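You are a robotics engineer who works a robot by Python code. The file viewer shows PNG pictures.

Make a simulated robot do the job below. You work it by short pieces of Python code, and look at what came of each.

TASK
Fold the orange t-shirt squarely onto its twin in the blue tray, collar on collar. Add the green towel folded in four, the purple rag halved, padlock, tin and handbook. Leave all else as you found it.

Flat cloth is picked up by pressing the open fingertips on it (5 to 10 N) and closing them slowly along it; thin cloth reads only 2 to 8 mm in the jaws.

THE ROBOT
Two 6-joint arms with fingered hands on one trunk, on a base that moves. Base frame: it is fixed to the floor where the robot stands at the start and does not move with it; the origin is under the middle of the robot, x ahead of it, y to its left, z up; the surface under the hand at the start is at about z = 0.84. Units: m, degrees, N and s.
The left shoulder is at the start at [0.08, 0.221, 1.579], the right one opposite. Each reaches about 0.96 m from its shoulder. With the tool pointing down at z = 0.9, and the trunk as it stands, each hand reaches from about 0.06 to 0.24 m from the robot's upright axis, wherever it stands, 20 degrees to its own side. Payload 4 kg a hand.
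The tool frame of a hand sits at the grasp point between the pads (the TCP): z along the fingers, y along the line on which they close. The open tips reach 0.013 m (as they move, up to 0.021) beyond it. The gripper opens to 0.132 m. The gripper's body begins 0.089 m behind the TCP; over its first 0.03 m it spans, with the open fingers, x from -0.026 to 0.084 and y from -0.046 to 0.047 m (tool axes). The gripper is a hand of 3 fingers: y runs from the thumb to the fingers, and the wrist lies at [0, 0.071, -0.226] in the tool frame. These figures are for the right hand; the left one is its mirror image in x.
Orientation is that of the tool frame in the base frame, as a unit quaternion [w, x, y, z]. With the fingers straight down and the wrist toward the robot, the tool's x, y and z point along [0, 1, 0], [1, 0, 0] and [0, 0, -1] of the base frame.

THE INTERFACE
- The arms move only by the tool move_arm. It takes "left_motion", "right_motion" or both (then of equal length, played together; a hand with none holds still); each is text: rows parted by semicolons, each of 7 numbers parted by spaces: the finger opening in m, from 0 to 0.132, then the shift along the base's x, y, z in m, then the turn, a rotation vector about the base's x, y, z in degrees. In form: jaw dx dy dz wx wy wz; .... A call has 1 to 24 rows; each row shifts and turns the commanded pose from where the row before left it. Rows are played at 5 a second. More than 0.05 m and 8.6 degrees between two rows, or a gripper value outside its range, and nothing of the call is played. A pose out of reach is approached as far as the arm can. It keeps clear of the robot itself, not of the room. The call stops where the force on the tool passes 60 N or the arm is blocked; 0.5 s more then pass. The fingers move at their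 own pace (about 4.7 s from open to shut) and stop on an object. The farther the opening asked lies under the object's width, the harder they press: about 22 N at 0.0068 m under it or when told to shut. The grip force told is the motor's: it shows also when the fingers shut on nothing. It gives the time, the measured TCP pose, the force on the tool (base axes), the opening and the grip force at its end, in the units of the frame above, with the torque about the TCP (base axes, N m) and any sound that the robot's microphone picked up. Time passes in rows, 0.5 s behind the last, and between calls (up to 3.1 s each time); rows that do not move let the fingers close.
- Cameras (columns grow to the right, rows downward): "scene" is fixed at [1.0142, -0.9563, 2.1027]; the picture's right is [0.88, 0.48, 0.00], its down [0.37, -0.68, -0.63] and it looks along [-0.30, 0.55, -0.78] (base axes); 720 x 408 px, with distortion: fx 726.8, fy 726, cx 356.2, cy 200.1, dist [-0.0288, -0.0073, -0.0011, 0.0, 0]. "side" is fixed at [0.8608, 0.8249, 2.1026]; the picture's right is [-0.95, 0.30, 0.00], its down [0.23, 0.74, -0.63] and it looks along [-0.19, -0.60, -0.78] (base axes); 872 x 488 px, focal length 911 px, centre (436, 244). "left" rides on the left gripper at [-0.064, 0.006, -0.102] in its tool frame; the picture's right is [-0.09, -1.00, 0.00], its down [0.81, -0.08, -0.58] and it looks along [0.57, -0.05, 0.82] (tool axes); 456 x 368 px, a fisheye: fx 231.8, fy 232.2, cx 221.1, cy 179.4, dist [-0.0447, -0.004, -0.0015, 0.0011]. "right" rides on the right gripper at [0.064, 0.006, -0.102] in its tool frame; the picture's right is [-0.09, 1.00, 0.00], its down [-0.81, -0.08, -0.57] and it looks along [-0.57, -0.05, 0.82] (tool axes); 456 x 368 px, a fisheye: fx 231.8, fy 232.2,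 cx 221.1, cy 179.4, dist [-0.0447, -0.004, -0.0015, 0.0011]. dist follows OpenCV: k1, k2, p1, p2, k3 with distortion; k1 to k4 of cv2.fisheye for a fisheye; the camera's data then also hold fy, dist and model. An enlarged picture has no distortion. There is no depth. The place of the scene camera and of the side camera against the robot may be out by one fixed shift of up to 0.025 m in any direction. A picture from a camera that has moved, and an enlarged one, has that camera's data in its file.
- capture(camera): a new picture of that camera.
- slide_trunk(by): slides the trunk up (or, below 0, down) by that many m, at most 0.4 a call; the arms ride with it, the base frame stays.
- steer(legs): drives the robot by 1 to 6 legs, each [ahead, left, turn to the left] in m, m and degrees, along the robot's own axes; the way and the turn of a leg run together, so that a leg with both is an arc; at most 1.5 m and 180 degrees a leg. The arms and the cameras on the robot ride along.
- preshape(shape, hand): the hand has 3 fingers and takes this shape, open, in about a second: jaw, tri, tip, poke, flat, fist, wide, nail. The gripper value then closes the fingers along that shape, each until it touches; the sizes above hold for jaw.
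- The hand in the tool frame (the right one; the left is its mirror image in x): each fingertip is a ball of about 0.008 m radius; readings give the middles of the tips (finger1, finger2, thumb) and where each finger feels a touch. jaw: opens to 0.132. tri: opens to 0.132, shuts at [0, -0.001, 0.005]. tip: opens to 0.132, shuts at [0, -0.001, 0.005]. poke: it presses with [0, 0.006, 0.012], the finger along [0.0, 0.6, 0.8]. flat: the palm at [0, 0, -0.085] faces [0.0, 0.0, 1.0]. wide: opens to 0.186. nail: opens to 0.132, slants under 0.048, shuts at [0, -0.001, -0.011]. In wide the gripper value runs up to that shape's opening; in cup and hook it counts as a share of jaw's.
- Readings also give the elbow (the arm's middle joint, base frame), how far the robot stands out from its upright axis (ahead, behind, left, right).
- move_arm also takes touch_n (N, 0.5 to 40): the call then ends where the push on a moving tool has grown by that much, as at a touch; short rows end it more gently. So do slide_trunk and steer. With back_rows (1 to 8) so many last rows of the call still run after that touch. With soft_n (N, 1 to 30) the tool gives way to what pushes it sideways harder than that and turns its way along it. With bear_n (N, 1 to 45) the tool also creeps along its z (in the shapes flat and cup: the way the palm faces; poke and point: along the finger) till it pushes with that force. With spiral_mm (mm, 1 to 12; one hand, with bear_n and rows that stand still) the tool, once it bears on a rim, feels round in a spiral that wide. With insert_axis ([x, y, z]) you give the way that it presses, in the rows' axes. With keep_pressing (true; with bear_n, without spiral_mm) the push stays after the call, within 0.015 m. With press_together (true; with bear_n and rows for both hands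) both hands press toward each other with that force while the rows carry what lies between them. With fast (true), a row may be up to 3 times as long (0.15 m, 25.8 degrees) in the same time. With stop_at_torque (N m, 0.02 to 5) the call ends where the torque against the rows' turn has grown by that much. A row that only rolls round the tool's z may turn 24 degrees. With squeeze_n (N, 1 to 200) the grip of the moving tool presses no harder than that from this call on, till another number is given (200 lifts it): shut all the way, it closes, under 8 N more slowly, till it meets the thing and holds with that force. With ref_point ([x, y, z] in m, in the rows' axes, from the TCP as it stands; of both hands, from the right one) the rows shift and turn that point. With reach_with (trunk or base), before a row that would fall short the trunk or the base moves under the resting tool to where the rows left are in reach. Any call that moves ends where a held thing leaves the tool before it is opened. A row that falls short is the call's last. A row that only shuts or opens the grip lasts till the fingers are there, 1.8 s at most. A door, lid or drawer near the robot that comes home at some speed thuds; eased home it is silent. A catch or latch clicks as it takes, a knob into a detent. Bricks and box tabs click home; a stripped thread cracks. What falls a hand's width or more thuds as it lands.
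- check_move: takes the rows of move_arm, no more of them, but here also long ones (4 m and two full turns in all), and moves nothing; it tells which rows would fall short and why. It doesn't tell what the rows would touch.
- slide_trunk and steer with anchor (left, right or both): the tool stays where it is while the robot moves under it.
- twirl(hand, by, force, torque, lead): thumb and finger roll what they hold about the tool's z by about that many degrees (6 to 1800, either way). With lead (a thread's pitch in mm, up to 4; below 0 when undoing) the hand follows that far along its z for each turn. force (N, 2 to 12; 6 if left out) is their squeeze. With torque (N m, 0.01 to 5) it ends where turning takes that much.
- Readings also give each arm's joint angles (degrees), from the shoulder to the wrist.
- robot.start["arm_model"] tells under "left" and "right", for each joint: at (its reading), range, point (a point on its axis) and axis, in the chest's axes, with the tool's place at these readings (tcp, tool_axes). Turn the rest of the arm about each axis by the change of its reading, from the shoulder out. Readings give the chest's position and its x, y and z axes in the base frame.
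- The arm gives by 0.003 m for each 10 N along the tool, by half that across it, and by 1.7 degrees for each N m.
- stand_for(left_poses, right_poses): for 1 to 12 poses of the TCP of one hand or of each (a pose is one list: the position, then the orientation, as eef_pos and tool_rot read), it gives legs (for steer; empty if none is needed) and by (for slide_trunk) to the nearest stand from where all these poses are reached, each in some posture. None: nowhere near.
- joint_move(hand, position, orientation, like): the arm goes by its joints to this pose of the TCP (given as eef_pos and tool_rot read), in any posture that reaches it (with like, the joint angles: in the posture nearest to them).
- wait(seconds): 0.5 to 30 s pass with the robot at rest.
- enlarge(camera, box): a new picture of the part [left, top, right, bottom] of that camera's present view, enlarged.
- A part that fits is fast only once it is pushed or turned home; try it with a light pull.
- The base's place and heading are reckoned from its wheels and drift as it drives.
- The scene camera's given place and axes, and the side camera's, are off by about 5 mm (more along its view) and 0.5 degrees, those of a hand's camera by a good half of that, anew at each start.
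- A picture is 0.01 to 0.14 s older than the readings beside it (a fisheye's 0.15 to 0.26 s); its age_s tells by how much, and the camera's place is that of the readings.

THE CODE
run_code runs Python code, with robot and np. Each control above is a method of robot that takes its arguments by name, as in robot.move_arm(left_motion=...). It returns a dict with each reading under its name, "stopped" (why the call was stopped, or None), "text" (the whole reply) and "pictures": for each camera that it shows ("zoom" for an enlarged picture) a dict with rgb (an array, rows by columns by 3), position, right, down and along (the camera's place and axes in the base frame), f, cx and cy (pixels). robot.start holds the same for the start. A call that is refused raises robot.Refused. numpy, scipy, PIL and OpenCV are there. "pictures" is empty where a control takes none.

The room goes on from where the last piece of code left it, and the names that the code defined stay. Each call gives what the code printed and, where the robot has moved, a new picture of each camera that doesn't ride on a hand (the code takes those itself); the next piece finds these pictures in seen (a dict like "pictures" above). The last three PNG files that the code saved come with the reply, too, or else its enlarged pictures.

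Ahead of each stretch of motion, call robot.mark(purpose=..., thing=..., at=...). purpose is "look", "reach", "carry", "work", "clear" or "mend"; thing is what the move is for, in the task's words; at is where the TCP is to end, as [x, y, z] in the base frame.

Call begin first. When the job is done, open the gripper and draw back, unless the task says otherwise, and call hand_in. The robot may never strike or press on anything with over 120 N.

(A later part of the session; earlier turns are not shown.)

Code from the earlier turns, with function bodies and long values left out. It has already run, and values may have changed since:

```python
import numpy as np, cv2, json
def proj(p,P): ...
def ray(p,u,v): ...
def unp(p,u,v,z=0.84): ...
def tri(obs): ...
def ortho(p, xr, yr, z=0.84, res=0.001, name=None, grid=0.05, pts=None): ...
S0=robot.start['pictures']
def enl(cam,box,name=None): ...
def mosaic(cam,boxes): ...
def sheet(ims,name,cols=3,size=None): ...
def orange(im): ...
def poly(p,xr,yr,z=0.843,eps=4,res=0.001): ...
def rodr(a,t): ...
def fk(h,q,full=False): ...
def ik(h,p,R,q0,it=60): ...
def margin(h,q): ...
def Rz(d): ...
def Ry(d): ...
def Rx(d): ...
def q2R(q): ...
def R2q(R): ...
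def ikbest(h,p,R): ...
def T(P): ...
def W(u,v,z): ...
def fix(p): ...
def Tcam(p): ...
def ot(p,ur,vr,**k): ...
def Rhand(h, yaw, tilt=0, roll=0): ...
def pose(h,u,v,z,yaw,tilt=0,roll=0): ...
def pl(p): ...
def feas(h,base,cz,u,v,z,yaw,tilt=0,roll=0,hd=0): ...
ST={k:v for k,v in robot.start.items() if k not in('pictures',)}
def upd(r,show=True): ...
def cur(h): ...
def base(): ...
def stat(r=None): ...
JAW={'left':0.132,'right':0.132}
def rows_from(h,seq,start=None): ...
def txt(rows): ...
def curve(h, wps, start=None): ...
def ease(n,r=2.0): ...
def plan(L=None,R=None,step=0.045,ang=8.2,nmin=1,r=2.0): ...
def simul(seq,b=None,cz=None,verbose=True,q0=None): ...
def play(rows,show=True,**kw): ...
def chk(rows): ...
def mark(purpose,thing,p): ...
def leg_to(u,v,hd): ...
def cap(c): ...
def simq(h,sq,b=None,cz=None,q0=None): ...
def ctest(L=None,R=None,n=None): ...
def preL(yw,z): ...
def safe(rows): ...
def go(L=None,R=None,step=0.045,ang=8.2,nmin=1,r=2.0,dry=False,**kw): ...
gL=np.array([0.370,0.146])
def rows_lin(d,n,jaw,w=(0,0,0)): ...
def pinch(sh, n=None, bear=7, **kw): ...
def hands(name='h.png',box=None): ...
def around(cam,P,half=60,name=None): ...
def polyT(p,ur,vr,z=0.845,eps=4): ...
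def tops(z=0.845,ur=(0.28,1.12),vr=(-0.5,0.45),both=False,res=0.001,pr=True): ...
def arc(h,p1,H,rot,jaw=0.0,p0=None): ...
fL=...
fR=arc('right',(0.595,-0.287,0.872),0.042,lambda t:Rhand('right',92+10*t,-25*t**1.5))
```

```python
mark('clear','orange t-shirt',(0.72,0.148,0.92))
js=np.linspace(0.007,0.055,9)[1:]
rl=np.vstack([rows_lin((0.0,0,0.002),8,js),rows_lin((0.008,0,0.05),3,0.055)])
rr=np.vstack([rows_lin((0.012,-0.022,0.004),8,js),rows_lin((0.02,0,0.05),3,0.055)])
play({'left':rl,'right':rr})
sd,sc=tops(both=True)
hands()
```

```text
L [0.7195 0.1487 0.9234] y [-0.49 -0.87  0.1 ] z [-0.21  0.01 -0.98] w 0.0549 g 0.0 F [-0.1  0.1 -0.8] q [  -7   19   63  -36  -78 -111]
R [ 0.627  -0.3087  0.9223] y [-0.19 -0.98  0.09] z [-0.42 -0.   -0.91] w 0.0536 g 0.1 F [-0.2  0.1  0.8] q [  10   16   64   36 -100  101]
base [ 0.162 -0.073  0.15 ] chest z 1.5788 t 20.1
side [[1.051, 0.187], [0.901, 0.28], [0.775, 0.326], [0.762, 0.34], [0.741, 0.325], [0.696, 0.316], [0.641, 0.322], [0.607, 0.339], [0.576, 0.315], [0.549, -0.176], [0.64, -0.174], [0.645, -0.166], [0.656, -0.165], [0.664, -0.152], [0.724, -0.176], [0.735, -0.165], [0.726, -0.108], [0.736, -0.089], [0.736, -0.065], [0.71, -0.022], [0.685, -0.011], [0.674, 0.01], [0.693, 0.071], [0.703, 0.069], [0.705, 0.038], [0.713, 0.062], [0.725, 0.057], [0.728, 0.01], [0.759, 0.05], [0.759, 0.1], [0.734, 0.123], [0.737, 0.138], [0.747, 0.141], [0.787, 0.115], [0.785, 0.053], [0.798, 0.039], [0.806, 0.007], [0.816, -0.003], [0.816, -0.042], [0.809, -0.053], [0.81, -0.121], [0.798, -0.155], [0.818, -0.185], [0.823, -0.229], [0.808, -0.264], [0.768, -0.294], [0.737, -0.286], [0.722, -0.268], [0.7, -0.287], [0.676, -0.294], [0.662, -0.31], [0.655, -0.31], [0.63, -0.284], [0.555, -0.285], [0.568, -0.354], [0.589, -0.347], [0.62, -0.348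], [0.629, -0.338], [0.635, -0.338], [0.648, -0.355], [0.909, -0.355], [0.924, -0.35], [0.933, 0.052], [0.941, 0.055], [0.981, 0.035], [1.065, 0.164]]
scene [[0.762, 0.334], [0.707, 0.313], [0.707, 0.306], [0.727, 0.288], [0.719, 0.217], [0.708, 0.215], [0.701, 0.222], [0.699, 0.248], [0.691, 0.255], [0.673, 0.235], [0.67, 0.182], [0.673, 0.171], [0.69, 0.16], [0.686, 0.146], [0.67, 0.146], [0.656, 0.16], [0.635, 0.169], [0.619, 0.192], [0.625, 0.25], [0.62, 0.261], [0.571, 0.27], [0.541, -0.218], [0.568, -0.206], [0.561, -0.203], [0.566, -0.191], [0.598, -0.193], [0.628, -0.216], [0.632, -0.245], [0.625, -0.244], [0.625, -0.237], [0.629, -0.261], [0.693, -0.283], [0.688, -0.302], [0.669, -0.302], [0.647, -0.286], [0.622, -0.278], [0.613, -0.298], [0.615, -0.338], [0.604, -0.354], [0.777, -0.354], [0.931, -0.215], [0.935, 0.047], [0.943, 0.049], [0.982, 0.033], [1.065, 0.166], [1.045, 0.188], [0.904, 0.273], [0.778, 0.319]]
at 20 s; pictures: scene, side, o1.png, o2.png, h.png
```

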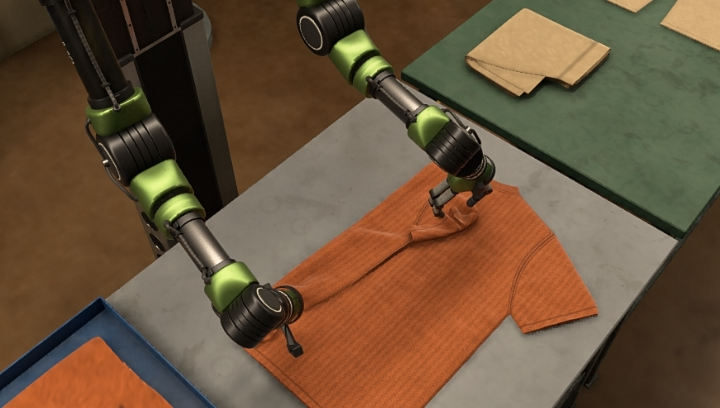

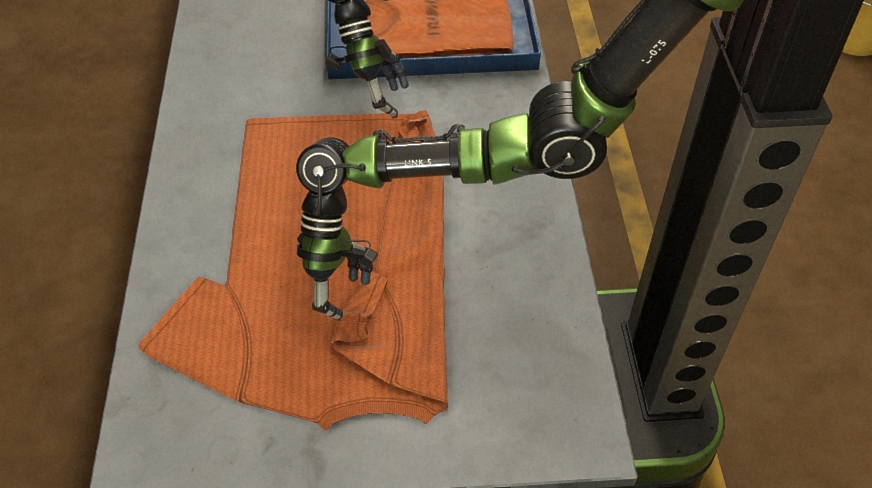

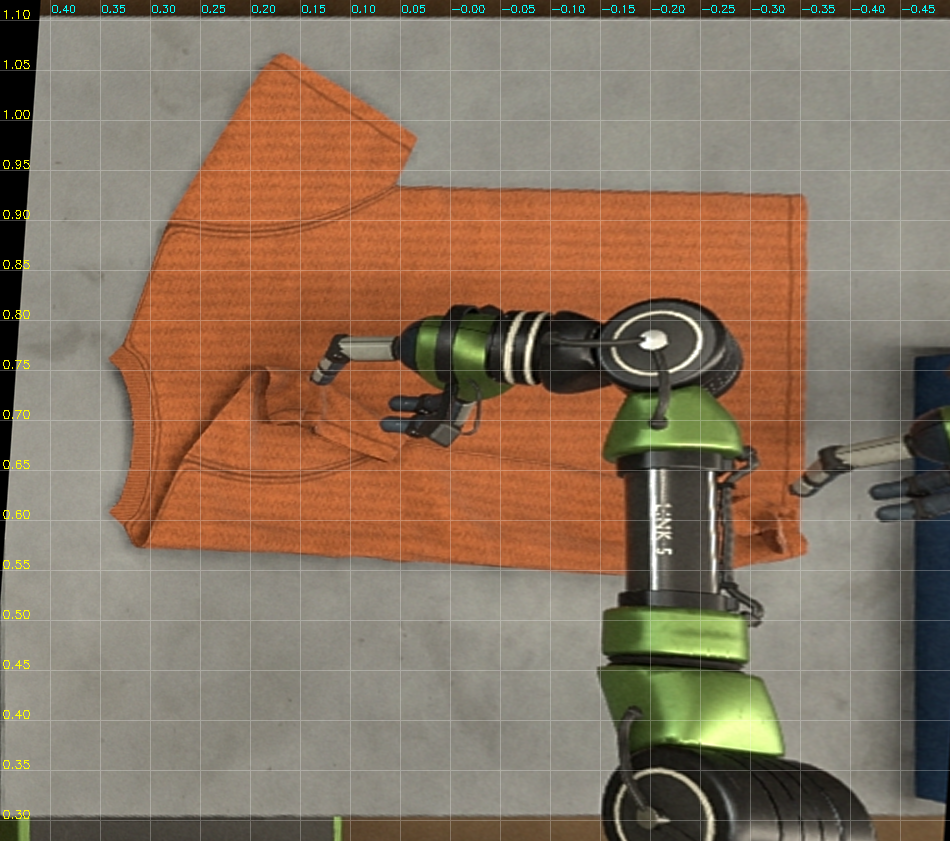

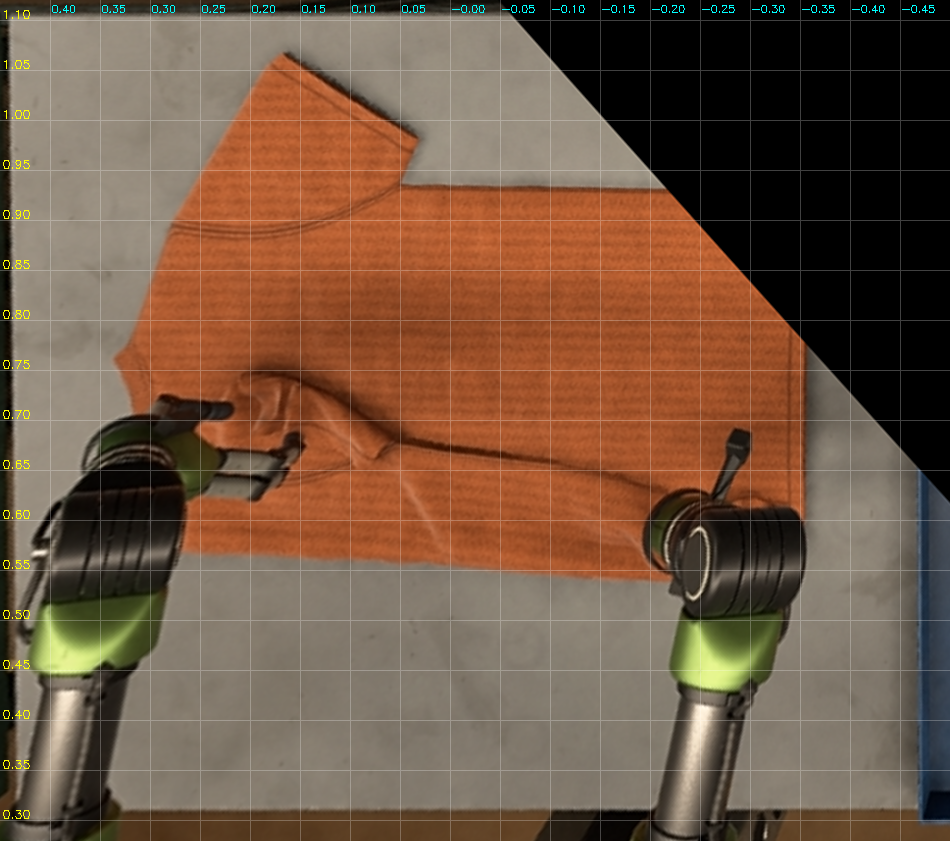

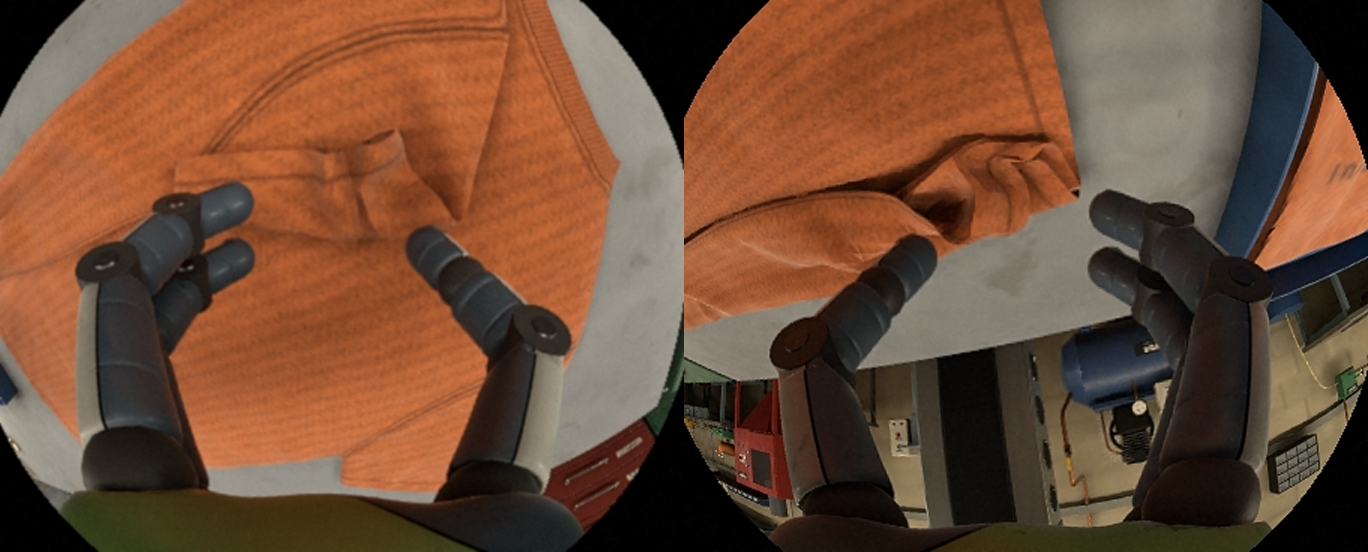

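```python
import time
pz=dict(S0['scene']); pz.update(f=1418.1,fy=1418.1,cx=-4.9,cy=0.1,dist=None,model=None)
print('far-left leg foot',T(unp(fix(pz),455,353,0.0)))
gL=np.array([1.033,0.146]); gR=np.array([0.909,-0.317])
for b,cz in (((0.28,-0.073),1.39),((0.29,-0.073),1.40),((0.29,-0.073),1.38)):
    print(b,cz)
    print(' L',feas('left',b,cz,*gL,0.853,-121,0),feas('left',b,cz,0.85,0.146,0.98,-110,35),feas('left',b,cz,0.665,0.146,0.875,-75,62))
    print(' R',feas('right',b,cz,*gR,0.853,100,0),feas('right',b,cz,0.83,-0.3,0.91,95,35),feas('right',b,cz,0.76,-0.3,0.872,90,62))
```

```text
far-left leg foot [1.08357137 0.52592124 0.        ]
(0.28, -0.073) 1.39
 L (23, [-6, 52, 25, -40, -64, -101]) (27, [-11, 0, 120, -46, -80, -95]) (25, [-31, -37, 122, -60, -76, -10])
 R (20, [10, 27, 70, 40, -95, 95]) (32, [13, -4, 113, 47, -83, 75]) (36, [21, -24, 111, 68, -65, 26])
(0.29, -0.073) 1.4
 L (28, [-6, 48, 30, -40, -65, -103]) (27, [-12, -2, 120, -47, -79, -93]) (27, [-33, -38, 120, -60, -77, -7])
 R (20, [10, 25, 71, 40, -95, 94]) (32, [13, -6, 113, 48, -83, 73]) (37, [22, -26, 110, 69, -65, 23])
(0.29, -0.073) 1.38
 L (36, [-6, 46, 38, -38, -70, -106]) (25, [-12, -1, 122, -46, -81, -96]) (23, [-33, -39, 124, -60, -78, -10])
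 R (18, [10, 25, 74, 40, -97, 96]) (30, [13, -5, 116, 47, -85, 76]) (33, [22, -26, 114, 68, -66, 26])
at 20 s; pictures: none, as the robot has not moved
```

```python
T_START=time.time()
du=0.29-base()[0]; dz=0.19
L=[((gL[0]-du,gL[1],0.89+dz),Rhand('left',-121,0),0.042)]
R=[((gR[0]-du,gR[1],0.89+dz),Rhand('right',96,0),0.042)]
mark('reach','orange t-shirt',(*gL,0.89))
go(L,R,show=False)
r=upd(robot.steer(legs=[[du,0.0,0.0]]),False); print(r['stopped'])
if not r['stopped']:
    upd(robot.slide_trunk(by=-dz))
    R2=cap('right'); L2=cap('left')
    ot(L2,(0.85,1.15),(-0.05,0.35),z=0.842,res=0.0006,name='o1.png');
    ot(R2,(0.7,1.05),(-0.5,-0.1),z=0.842,res=0.0006,name='o2.png');
```

```text
  sim left: n=8 margin 37 err 0.0000 maxstep 5 end [  -6   45   45  -37  -74 -110]
  sim right: n=8 margin 12 err 0.0001 maxstep 4 end [  10   27   77   41 -103   96]
None
L [1.0334 0.1458 0.8913] y [-0.52 -0.86  0.  ] z [-0. -0. -1.] w 0.0428 g 0.0 F [ 0.8 -0.  -0.3] q [  -6   43   49  -37  -76 -112]
R [ 0.9095 -0.3175  0.8914] y [-0.11 -0.99 -0.  ] z [-0.  0. -1.] w 0.0434 g 0.1 F [-0.2 -0.3  0.4] q [  10   26   79   41 -104   97]
base [ 0.293 -0.072  0.15 ] chest z 1.3892 t 28.0
at 28 s; pictures: scene, side, o1.png, o2.png
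```

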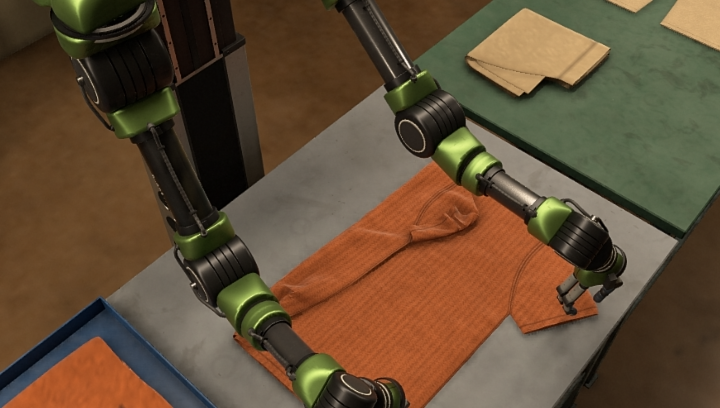

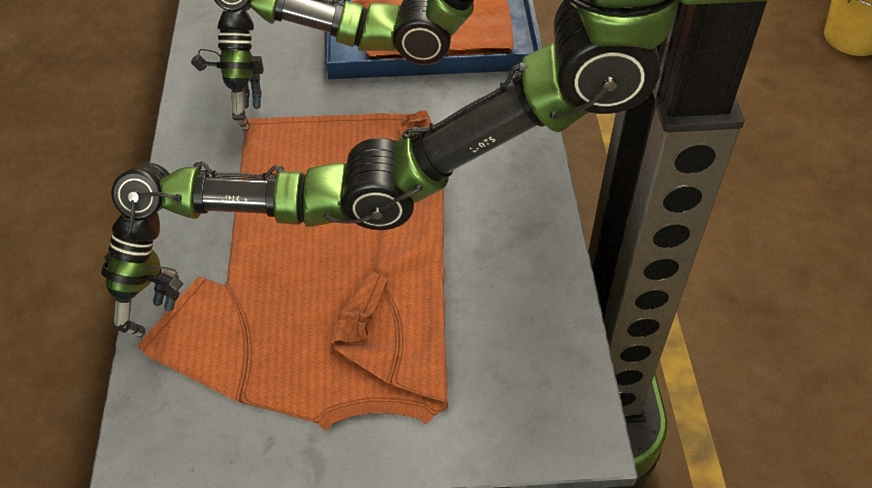

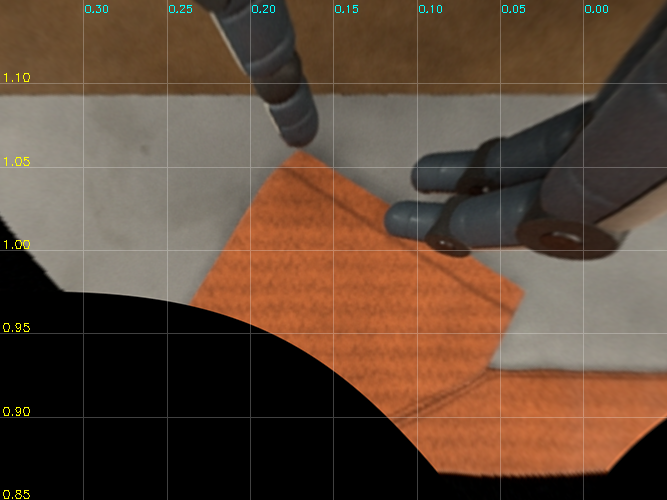

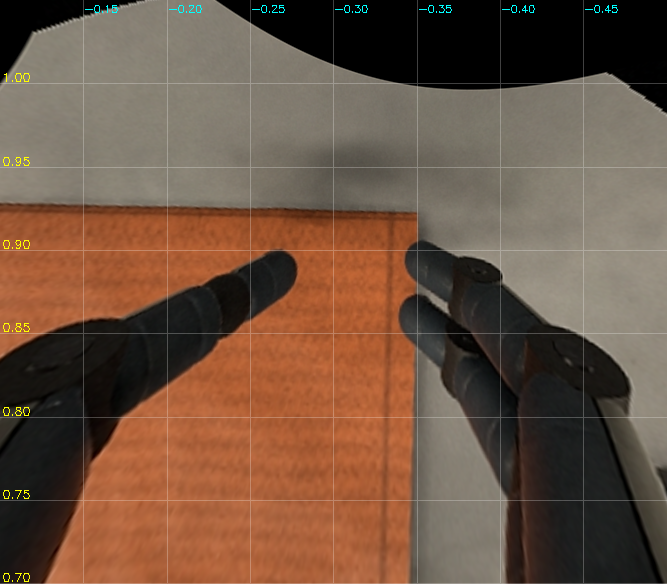

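```python
def down_to(tg,n=2,still=4,bear=7):
    rows={h:rows_lin(np.asarray(p)-cur(h)[0],n,JAW[h]) for h,p in tg.items()}
    r=play(rows,show=False)
    r=play({h:rows_lin((0,0,0),still,JAW[h]) for h in tg},bear_n=bear)
    return r
mark('reach','orange t-shirt',(1.029,0.146,0.855))
down_to({'left':(1.029,0.146,0.860),'right':(0.908,-0.312,0.860)})
ok=all(ST[h+'_contact_force'][2]>4 for h in('left','right')); print(ok)
if ok:
    mark('work','orange t-shirt',(1.029,0.146,0.855))
    r=pinch({'left':(-0.006,0.0),'right':(-0.006,0.012)})
    hands(box=(130,70,330,250))
    sd,sc=tops()
```

```text
L [1.03   0.1461 0.8558] y [-0.52 -0.86  0.  ] z [ 0. -0. -1.] w 0.0431 g 0.0 F [-0.1 -0.3  7.3] q [  -6   44   42  -38  -70 -107]
R [ 0.9078 -0.3115  0.855 ] y [-0.11 -0.99  0.  ] z [ 0.  0. -1.] w 0.044 g 0.0 F [-1.3 -0.9  9.1] q [  9  25  74  40 -99  94]
base [ 0.293 -0.072  0.15 ] chest z 1.3895 t 30.0
True
L [1.024  0.1456 0.8531] y [-0.52 -0.86  0.  ] z [ 0. -0. -1.] w 0.0105 g 21.9 F [ 0.5 -2.1  7.3] q [  -6   42   45  -38  -71 -108]
R [ 0.9034 -0.3005  0.8523] y [-0.11 -0.99 -0.  ] z [ 0.  0. -1.] w 0.0102 g 21.9 F [ 1.  -1.8  5.9] q [  8  24  76  40 -98  94]
base [ 0.293 -0.072  0.15 ] chest z 1.3892 t 32.6
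left_fingertips: [[-0.0121, 0.0065, 0.002], [0.0122, 0.0068, 0.0017], [-0.0003, -0.0055, 0.0001]]
right_fingertips: [[0.0115, 0.0065, 0.0032], [-0.0118, 0.0083, 0.0022], [0.0005, -0.0056, -0.0007]]
side [[1.029, 0.177], [0.968, 0.243], [0.925, 0.272], [0.785, 0.327], [0.773, 0.34], [0.74, 0.322], [0.7, 0.316], [0.652, 0.321], [0.616, 0.339], [0.585, 0.315], [0.577, 0.086], [0.56, -0.122], [0.591, -0.107], [0.603, -0.068], [0.643, -0.044], [0.676, -0.046], [0.7, -0.06], [0.739, -0.06], [0.782, -0.05], [0.788, -0.06], [0.796, -0.055], [0.834, -0.059], [0.841, -0.072], [0.85, -0.072], [0.856, -0.08], [0.94, -0.084], [0.947, 0.06], [0.996, 0.055], [0.999, 0.062], [0.985, 0.077], [0.985, 0.085], [1.002, 0.104], [1.004, 0.155], [1.02, 0.152], [1.021, 0.169], [1.033, 0.163]]
at 33 s; pictures: scene, side, h.png, o1.png
```

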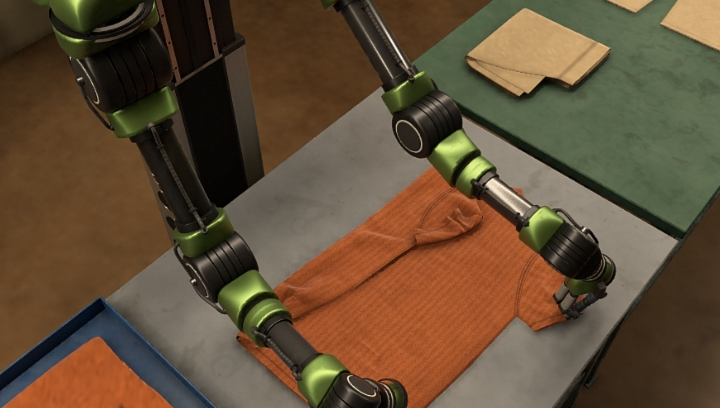

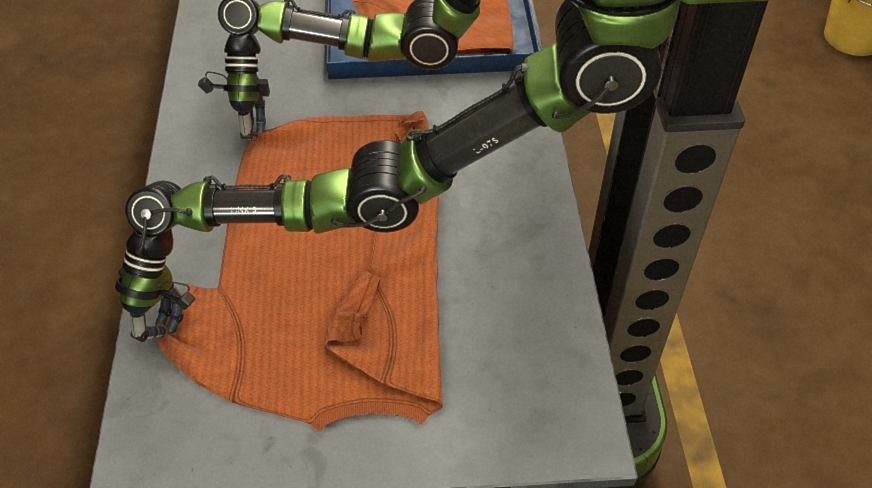

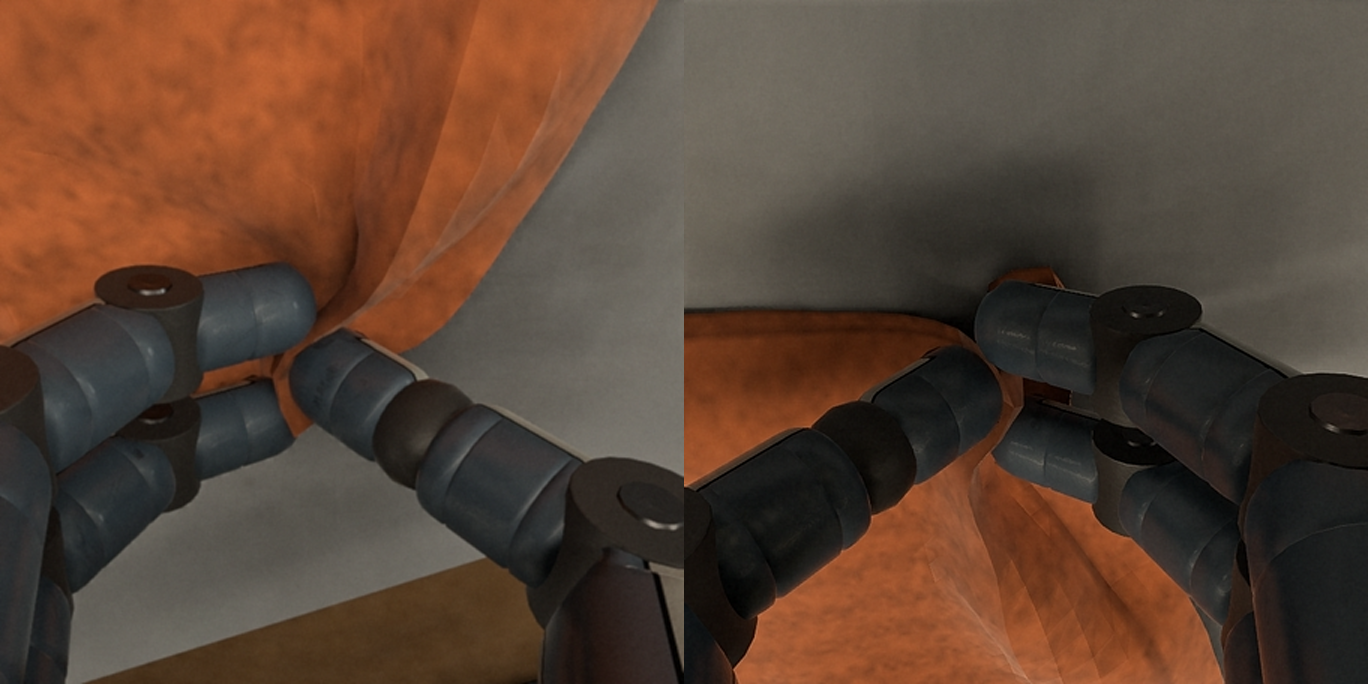

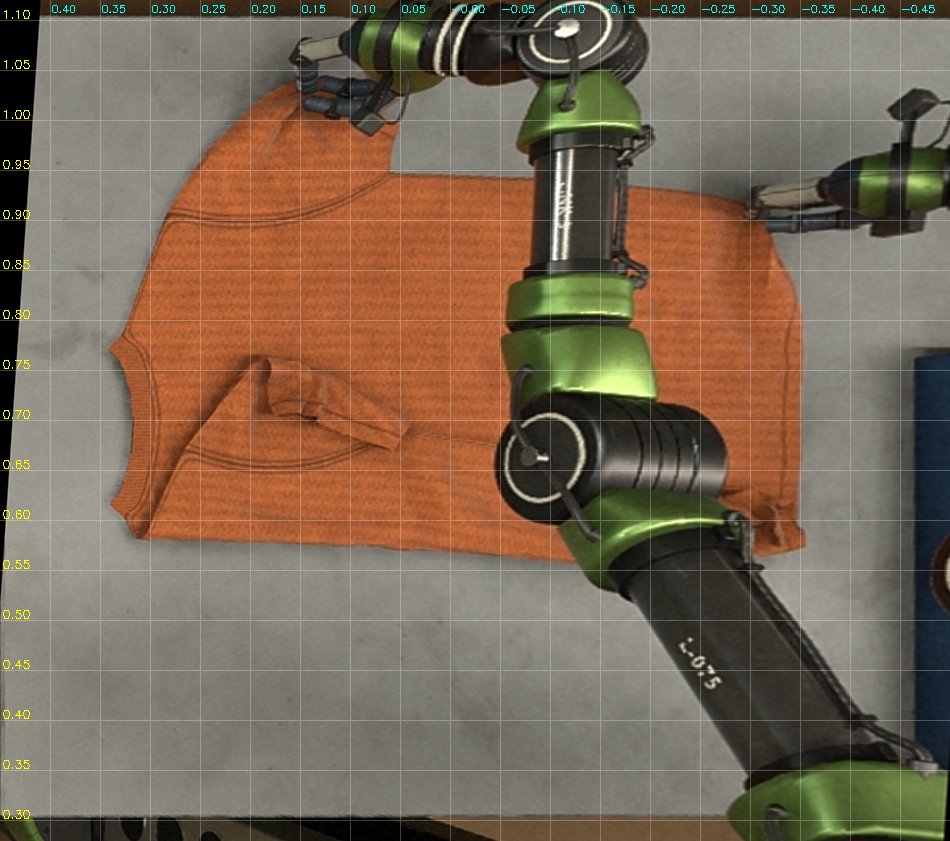

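```python
fL=arc('left',(0.695,0.15,0.888),0.112,lambda t:Rhand('left',np.interp(t,[0,0.35,1],[-121,-115,-80]),50*t))
fR=arc('right',(0.781,-0.298,0.876),0.04,lambda t:Rhand('right',96-6*t,62*t))
mark('work','orange t-shirt',(0.69,0.15,0.885))
go(fL,fR,step=0.03)
sd,sc=tops(both=True)
hands()
```

```text
sim left: n=18 margin 14 err 0.0001 maxstep 11 end [-23 -32 127 -53 -80 -36]
  sim right: n=18 margin 17 err 0.0000 maxstep 8 end [ 20 -23 112  67 -65  27]
right hand would fall short: row 17 (row 17: the arm would meet the robot's body; short by 0.005 m and 3.0 degrees; the last pose is in reach with the trunk moved by 0.05 m; with reach_with the robot looks for a place from which the rows are in reach)
left fingertips at the last pose, as now bent (base frame): [[0.702, -0.022, 0.875], [0.718, -0.021, 0.893], [0.71, -0.008, 0.883]]
right fingertips at the last pose, as now bent (base frame): [[0.696, -0.479, 0.881], [0.684, -0.477, 0.861], [0.691, -0.465, 0.872]]
Traceback (most recent call last):
  File "code28", line 5, in <module>
    go(fL,fR,step=0.03)
    ~~^^^^^^^^^^^^^^^^^
  File "code19", line 19, in go
    if not safe(rows): raise RuntimeError('not reachable')
                       ^^^^^^^^^^^^^^^^^^^^^^^^^^^^^^^^^^^
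RuntimeError: not reachable
at 33 s; pictures: scene, side
```

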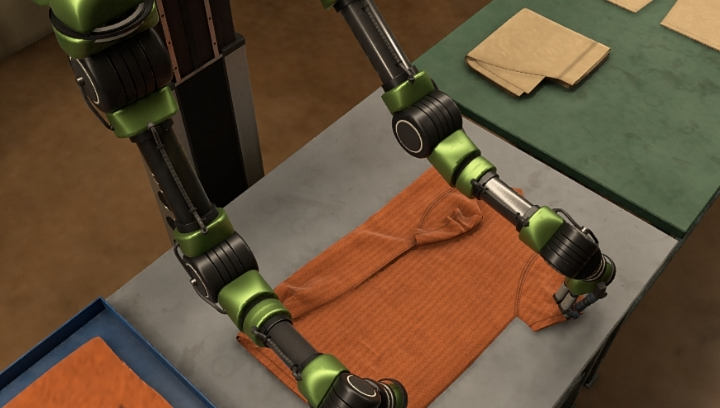

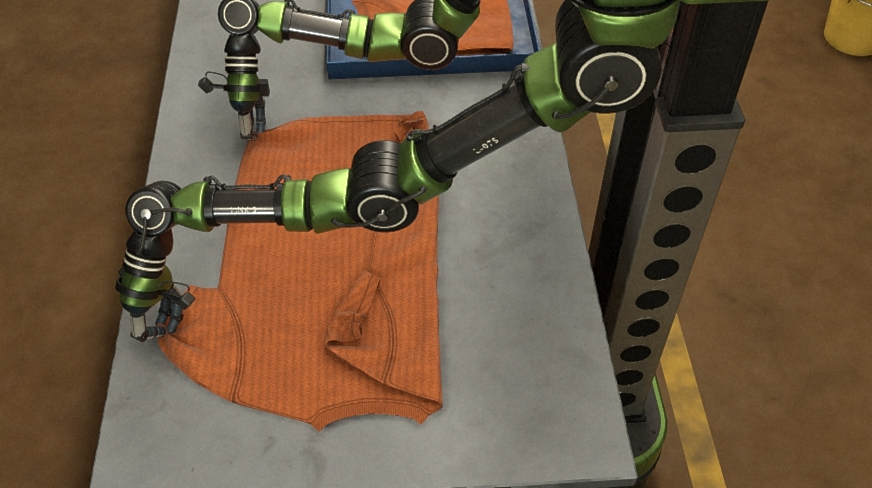

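```python
fR=arc('right',(0.781,-0.298,0.876),0.04,lambda t:Rhand('right',96-6*t,48*t))
go(fL,fR,step=0.03)
sd,sc=tops(both=True)
hands()
```

```text
sim left: n=18 margin 14 err 0.0001 maxstep 11 end [-23 -32 127 -53 -80 -36]
  sim right: n=18 margin 17 err 0.0001 maxstep 5 end [ 18 -19 116  55 -73  49]
L [0.6927 0.1511 0.8844] y [ 0.11 -0.98  0.13] z [ 0.76 -0.   -0.65] w 0.0102 g 22.4 F [ 0.7 -1.6 -1.5] q [-22 -33 127 -52 -79 -36]
R [ 0.7792 -0.2974  0.8724] y [-0. -1. -0.] z [ 0.74 -0.   -0.67] w 0.0096 g 22.2 F [-0.9  0.5 -2. ] q [ 17 -20 116  55 -72  49]
base [ 0.293 -0.072  0.15 ] chest z 1.3892 t 37.2
side [[0.773, 0.34], [0.756, 0.328], [0.715, 0.317], [0.652, 0.321], [0.616, 0.339], [0.585, 0.315], [0.577, 0.104], [0.596, 0.122], [0.616, 0.123], [0.652, 0.166], [0.683, 0.149], [0.691, 0.151], [0.693, 0.143], [0.708, 0.143], [0.705, 0.119], [0.716, 0.118], [0.712, 0.076], [0.688, 0.036], [0.644, 0.024], [0.623, 0.006], [0.599, 0.001], [0.582, -0.024], [0.581, -0.036], [0.566, -0.052], [0.553, -0.233], [0.574, -0.352], [0.617, -0.345], [0.714, -0.353], [0.746, -0.298], [0.756, -0.296], [0.765, -0.302], [0.765, -0.27], [0.771, -0.255], [0.778, -0.256], [0.789, -0.305], [0.802, -0.31], [0.811, -0.342], [0.816, -0.293], [0.845, -0.213], [0.85, -0.108], [0.847, 0.242], [0.842, 0.304], [0.786, 0.327]]
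scene [[0.775, -0.355], [0.814, -0.32], [0.815, -0.283], [0.838, -0.218], [0.847, -0.093], [0.84, 0.301], [0.795, 0.317], [0.772, 0.335], [0.729, 0.317], [0.692, 0.313], [0.646, 0.317], [0.618, 0.331], [0.603, 0.316], [0.582, 0.31], [0.58, 0.265], [0.64, 0.247], [0.678, 0.195], [0.682, 0.196], [0.676, 0.211], [0.694, 0.202], [0.69, 0.186], [0.698, 0.186], [0.703, 0.177], [0.696, 0.145], [0.704, 0.116], [0.686, 0.118], [0.687, 0.136], [0.68, 0.143], [0.661, 0.129], [0.663, 0.117], [0.656, 0.116], [0.651, 0.125], [0.631, 0.13], [0.577, 0.165], [0.571, 0.022], [0.55, -0.168], [0.551, -0.238], [0.556, -0.25], [0.563, -0.251], [0.581, -0.238], [0.605, -0.237], [0.607, -0.221], [0.633, -0.213], [0.662, -0.219], [0.679, -0.23], [0.74, -0.23], [0.76, -0.259], [0.774, -0.26], [0.783, -0.27], [0.78, -0.278], [0.786, -0.286], [0.795, -0.275], [0.802, -0.276], [0.795, -0.305], [0.799, -0.314], [0.81, -0.308], [0.811, -0.319], [0.803, -0.329], [0.794, -0.327], [0.786, -0.345], [0.767, -0.343], [0.766, -0.331], [0.763, -0.342], [0.721, -0.344], [0.669, -0.32], [0.648, -0.321], [0.626, -0.313], [0.622, -0.305], [0.592, -0.336], [0.598, -0.336], [0.599, -0.343], [0.586, -0.344], [0.61, -0.352]]
at 37 s; pictures: scene, side, o1.png, o2.png, h.png
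```

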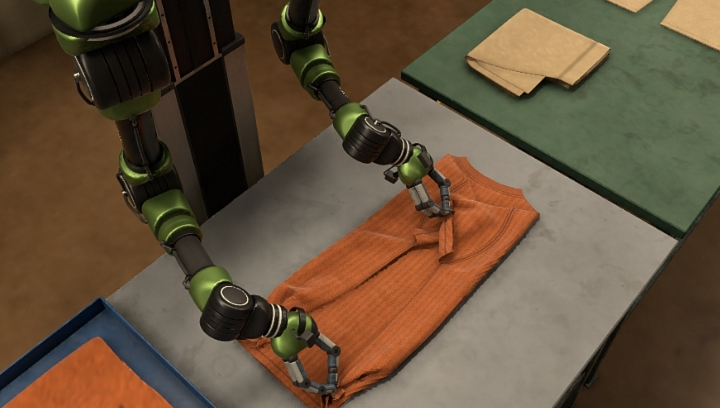

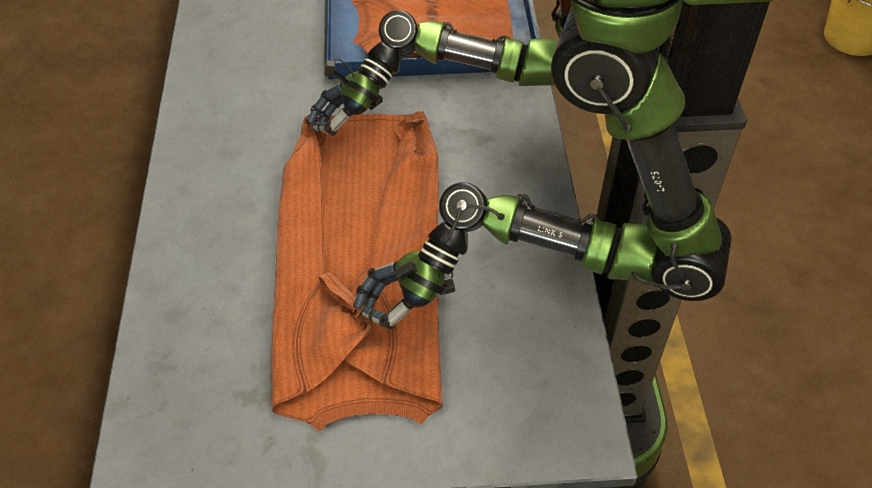

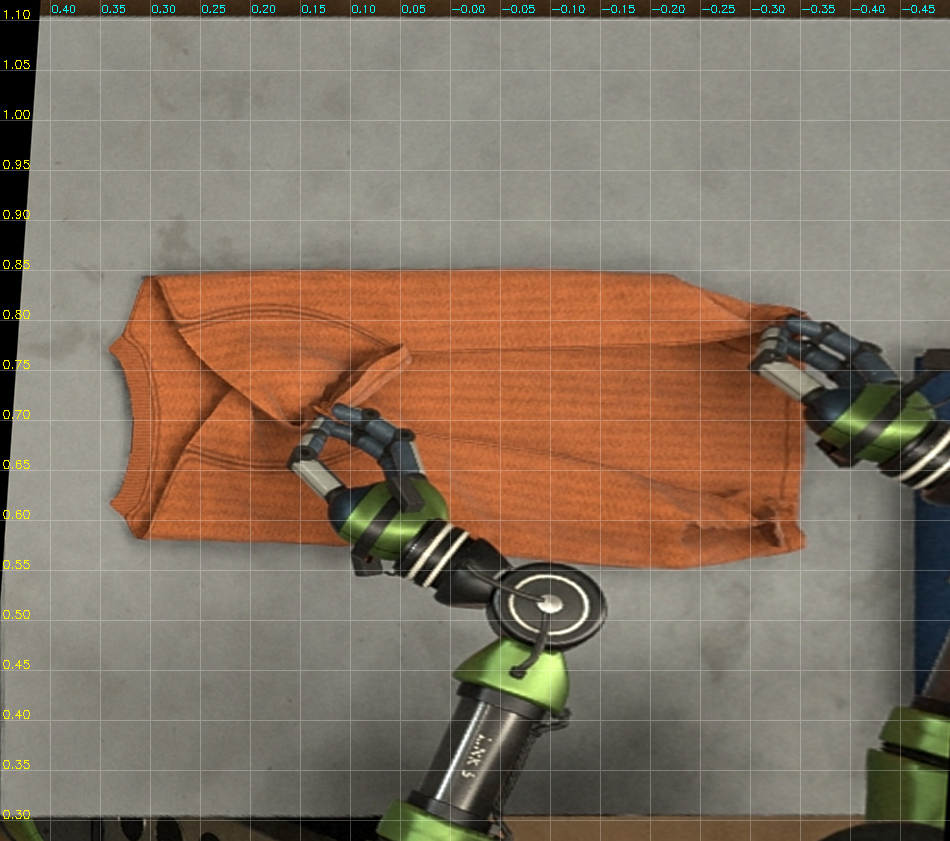

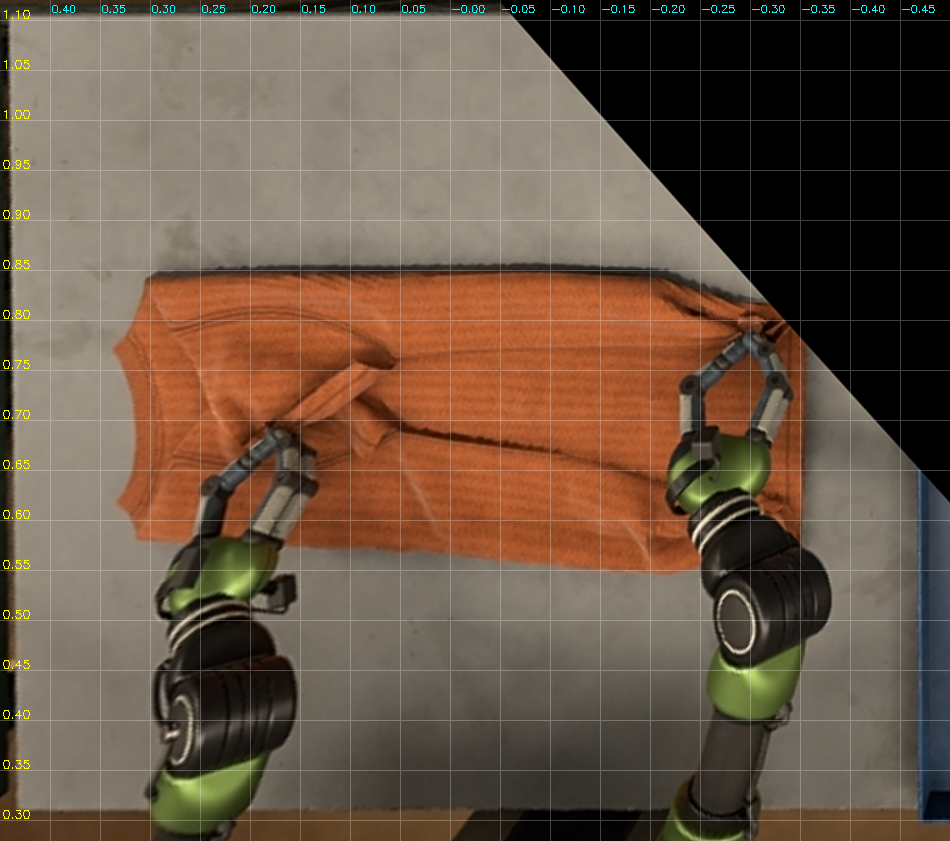

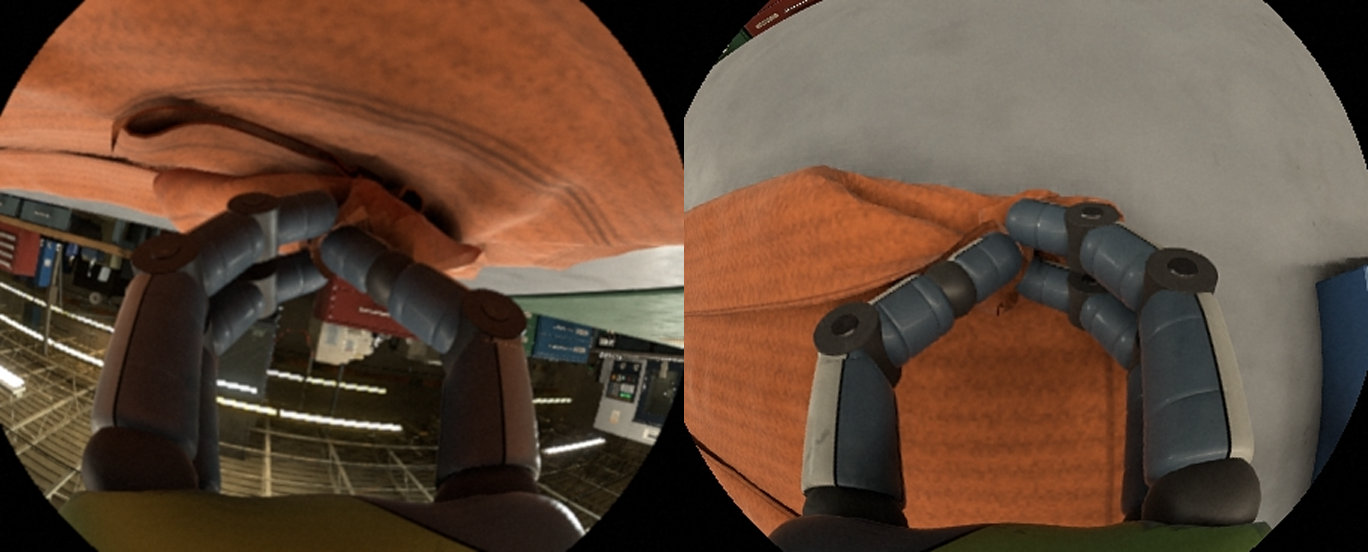

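```python
mark('clear','orange t-shirt',(0.65,0.15,0.92))
js=np.linspace(0.010,0.045,7)[1:]
rl=np.vstack([rows_lin((-0.012,0,-0.003),2,0.0),rows_lin((-0.012,0,0.0),6,js),rows_lin((-0.025,0,0.035),2,0.045)])
rr=np.vstack([rows_lin((-0.003,-0.004,-0.002),2,0.0),rows_lin((-0.014,-0.014,0.0),6,js),rows_lin((-0.015,0,0.04),2,0.045)])
if safe({'left':rl,'right':rr}):
    play({'left':rl,'right':rr})
    sd,sc=tops(both=False)
    sheet([around('side',(0.78,-0.3,0.85),40)['rgb'],around('side',(0.6,-0.3,0.85),40)['rgb'],around('side',(0.7,0.15,0.85),80)['rgb'],around('scene',(0.7,0.1,0.85),70)['rgb']],'s.png',cols=2)
```

```text
L [0.6445 0.1517 0.9166] y [ 0.11 -0.98  0.13] z [ 0.76 -0.   -0.65] w 0.0453 g 0.0 F [ 0.5 -1.7 -2.3] q [-30 -41 136 -54 -85 -32]
R [ 0.7479 -0.3152  0.91  ] y [-0. -1. -0.] z [ 0.74 -0.   -0.67] w 0.0443 g 0.0 F [-1.3 -0.1 -2.9] q [ 23 -23 125  56 -80  50]
base [ 0.293 -0.072  0.15 ] chest z 1.3892 t 39.8
side [[0.773, 0.34], [0.745, 0.324], [0.715, 0.317], [0.662, 0.319], [0.626, 0.33], [0.616, 0.339], [0.585, 0.315], [0.577, 0.126], [0.595, 0.153], [0.646, 0.147], [0.654, 0.16], [0.665, 0.16], [0.654, 0.125], [0.609, 0.121], [0.58, 0.081], [0.585, 0.033], [0.611, 0.035], [0.645, 0.079], [0.672, 0.067], [0.673, 0.055], [0.663, 0.027], [0.636, -0.007], [0.583, -0.006], [0.568, -0.022], [0.553, -0.236], [0.574, -0.352], [0.615, -0.345], [0.713, -0.353], [0.758, -0.34], [0.8, -0.359], [0.811, -0.351], [0.816, -0.299], [0.841, -0.224], [0.846, -0.183], [0.848, 0.152], [0.843, 0.298], [0.837, 0.307], [0.786, 0.327]]
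at 40 s; pictures: scene, side, o1.png, s.png
```

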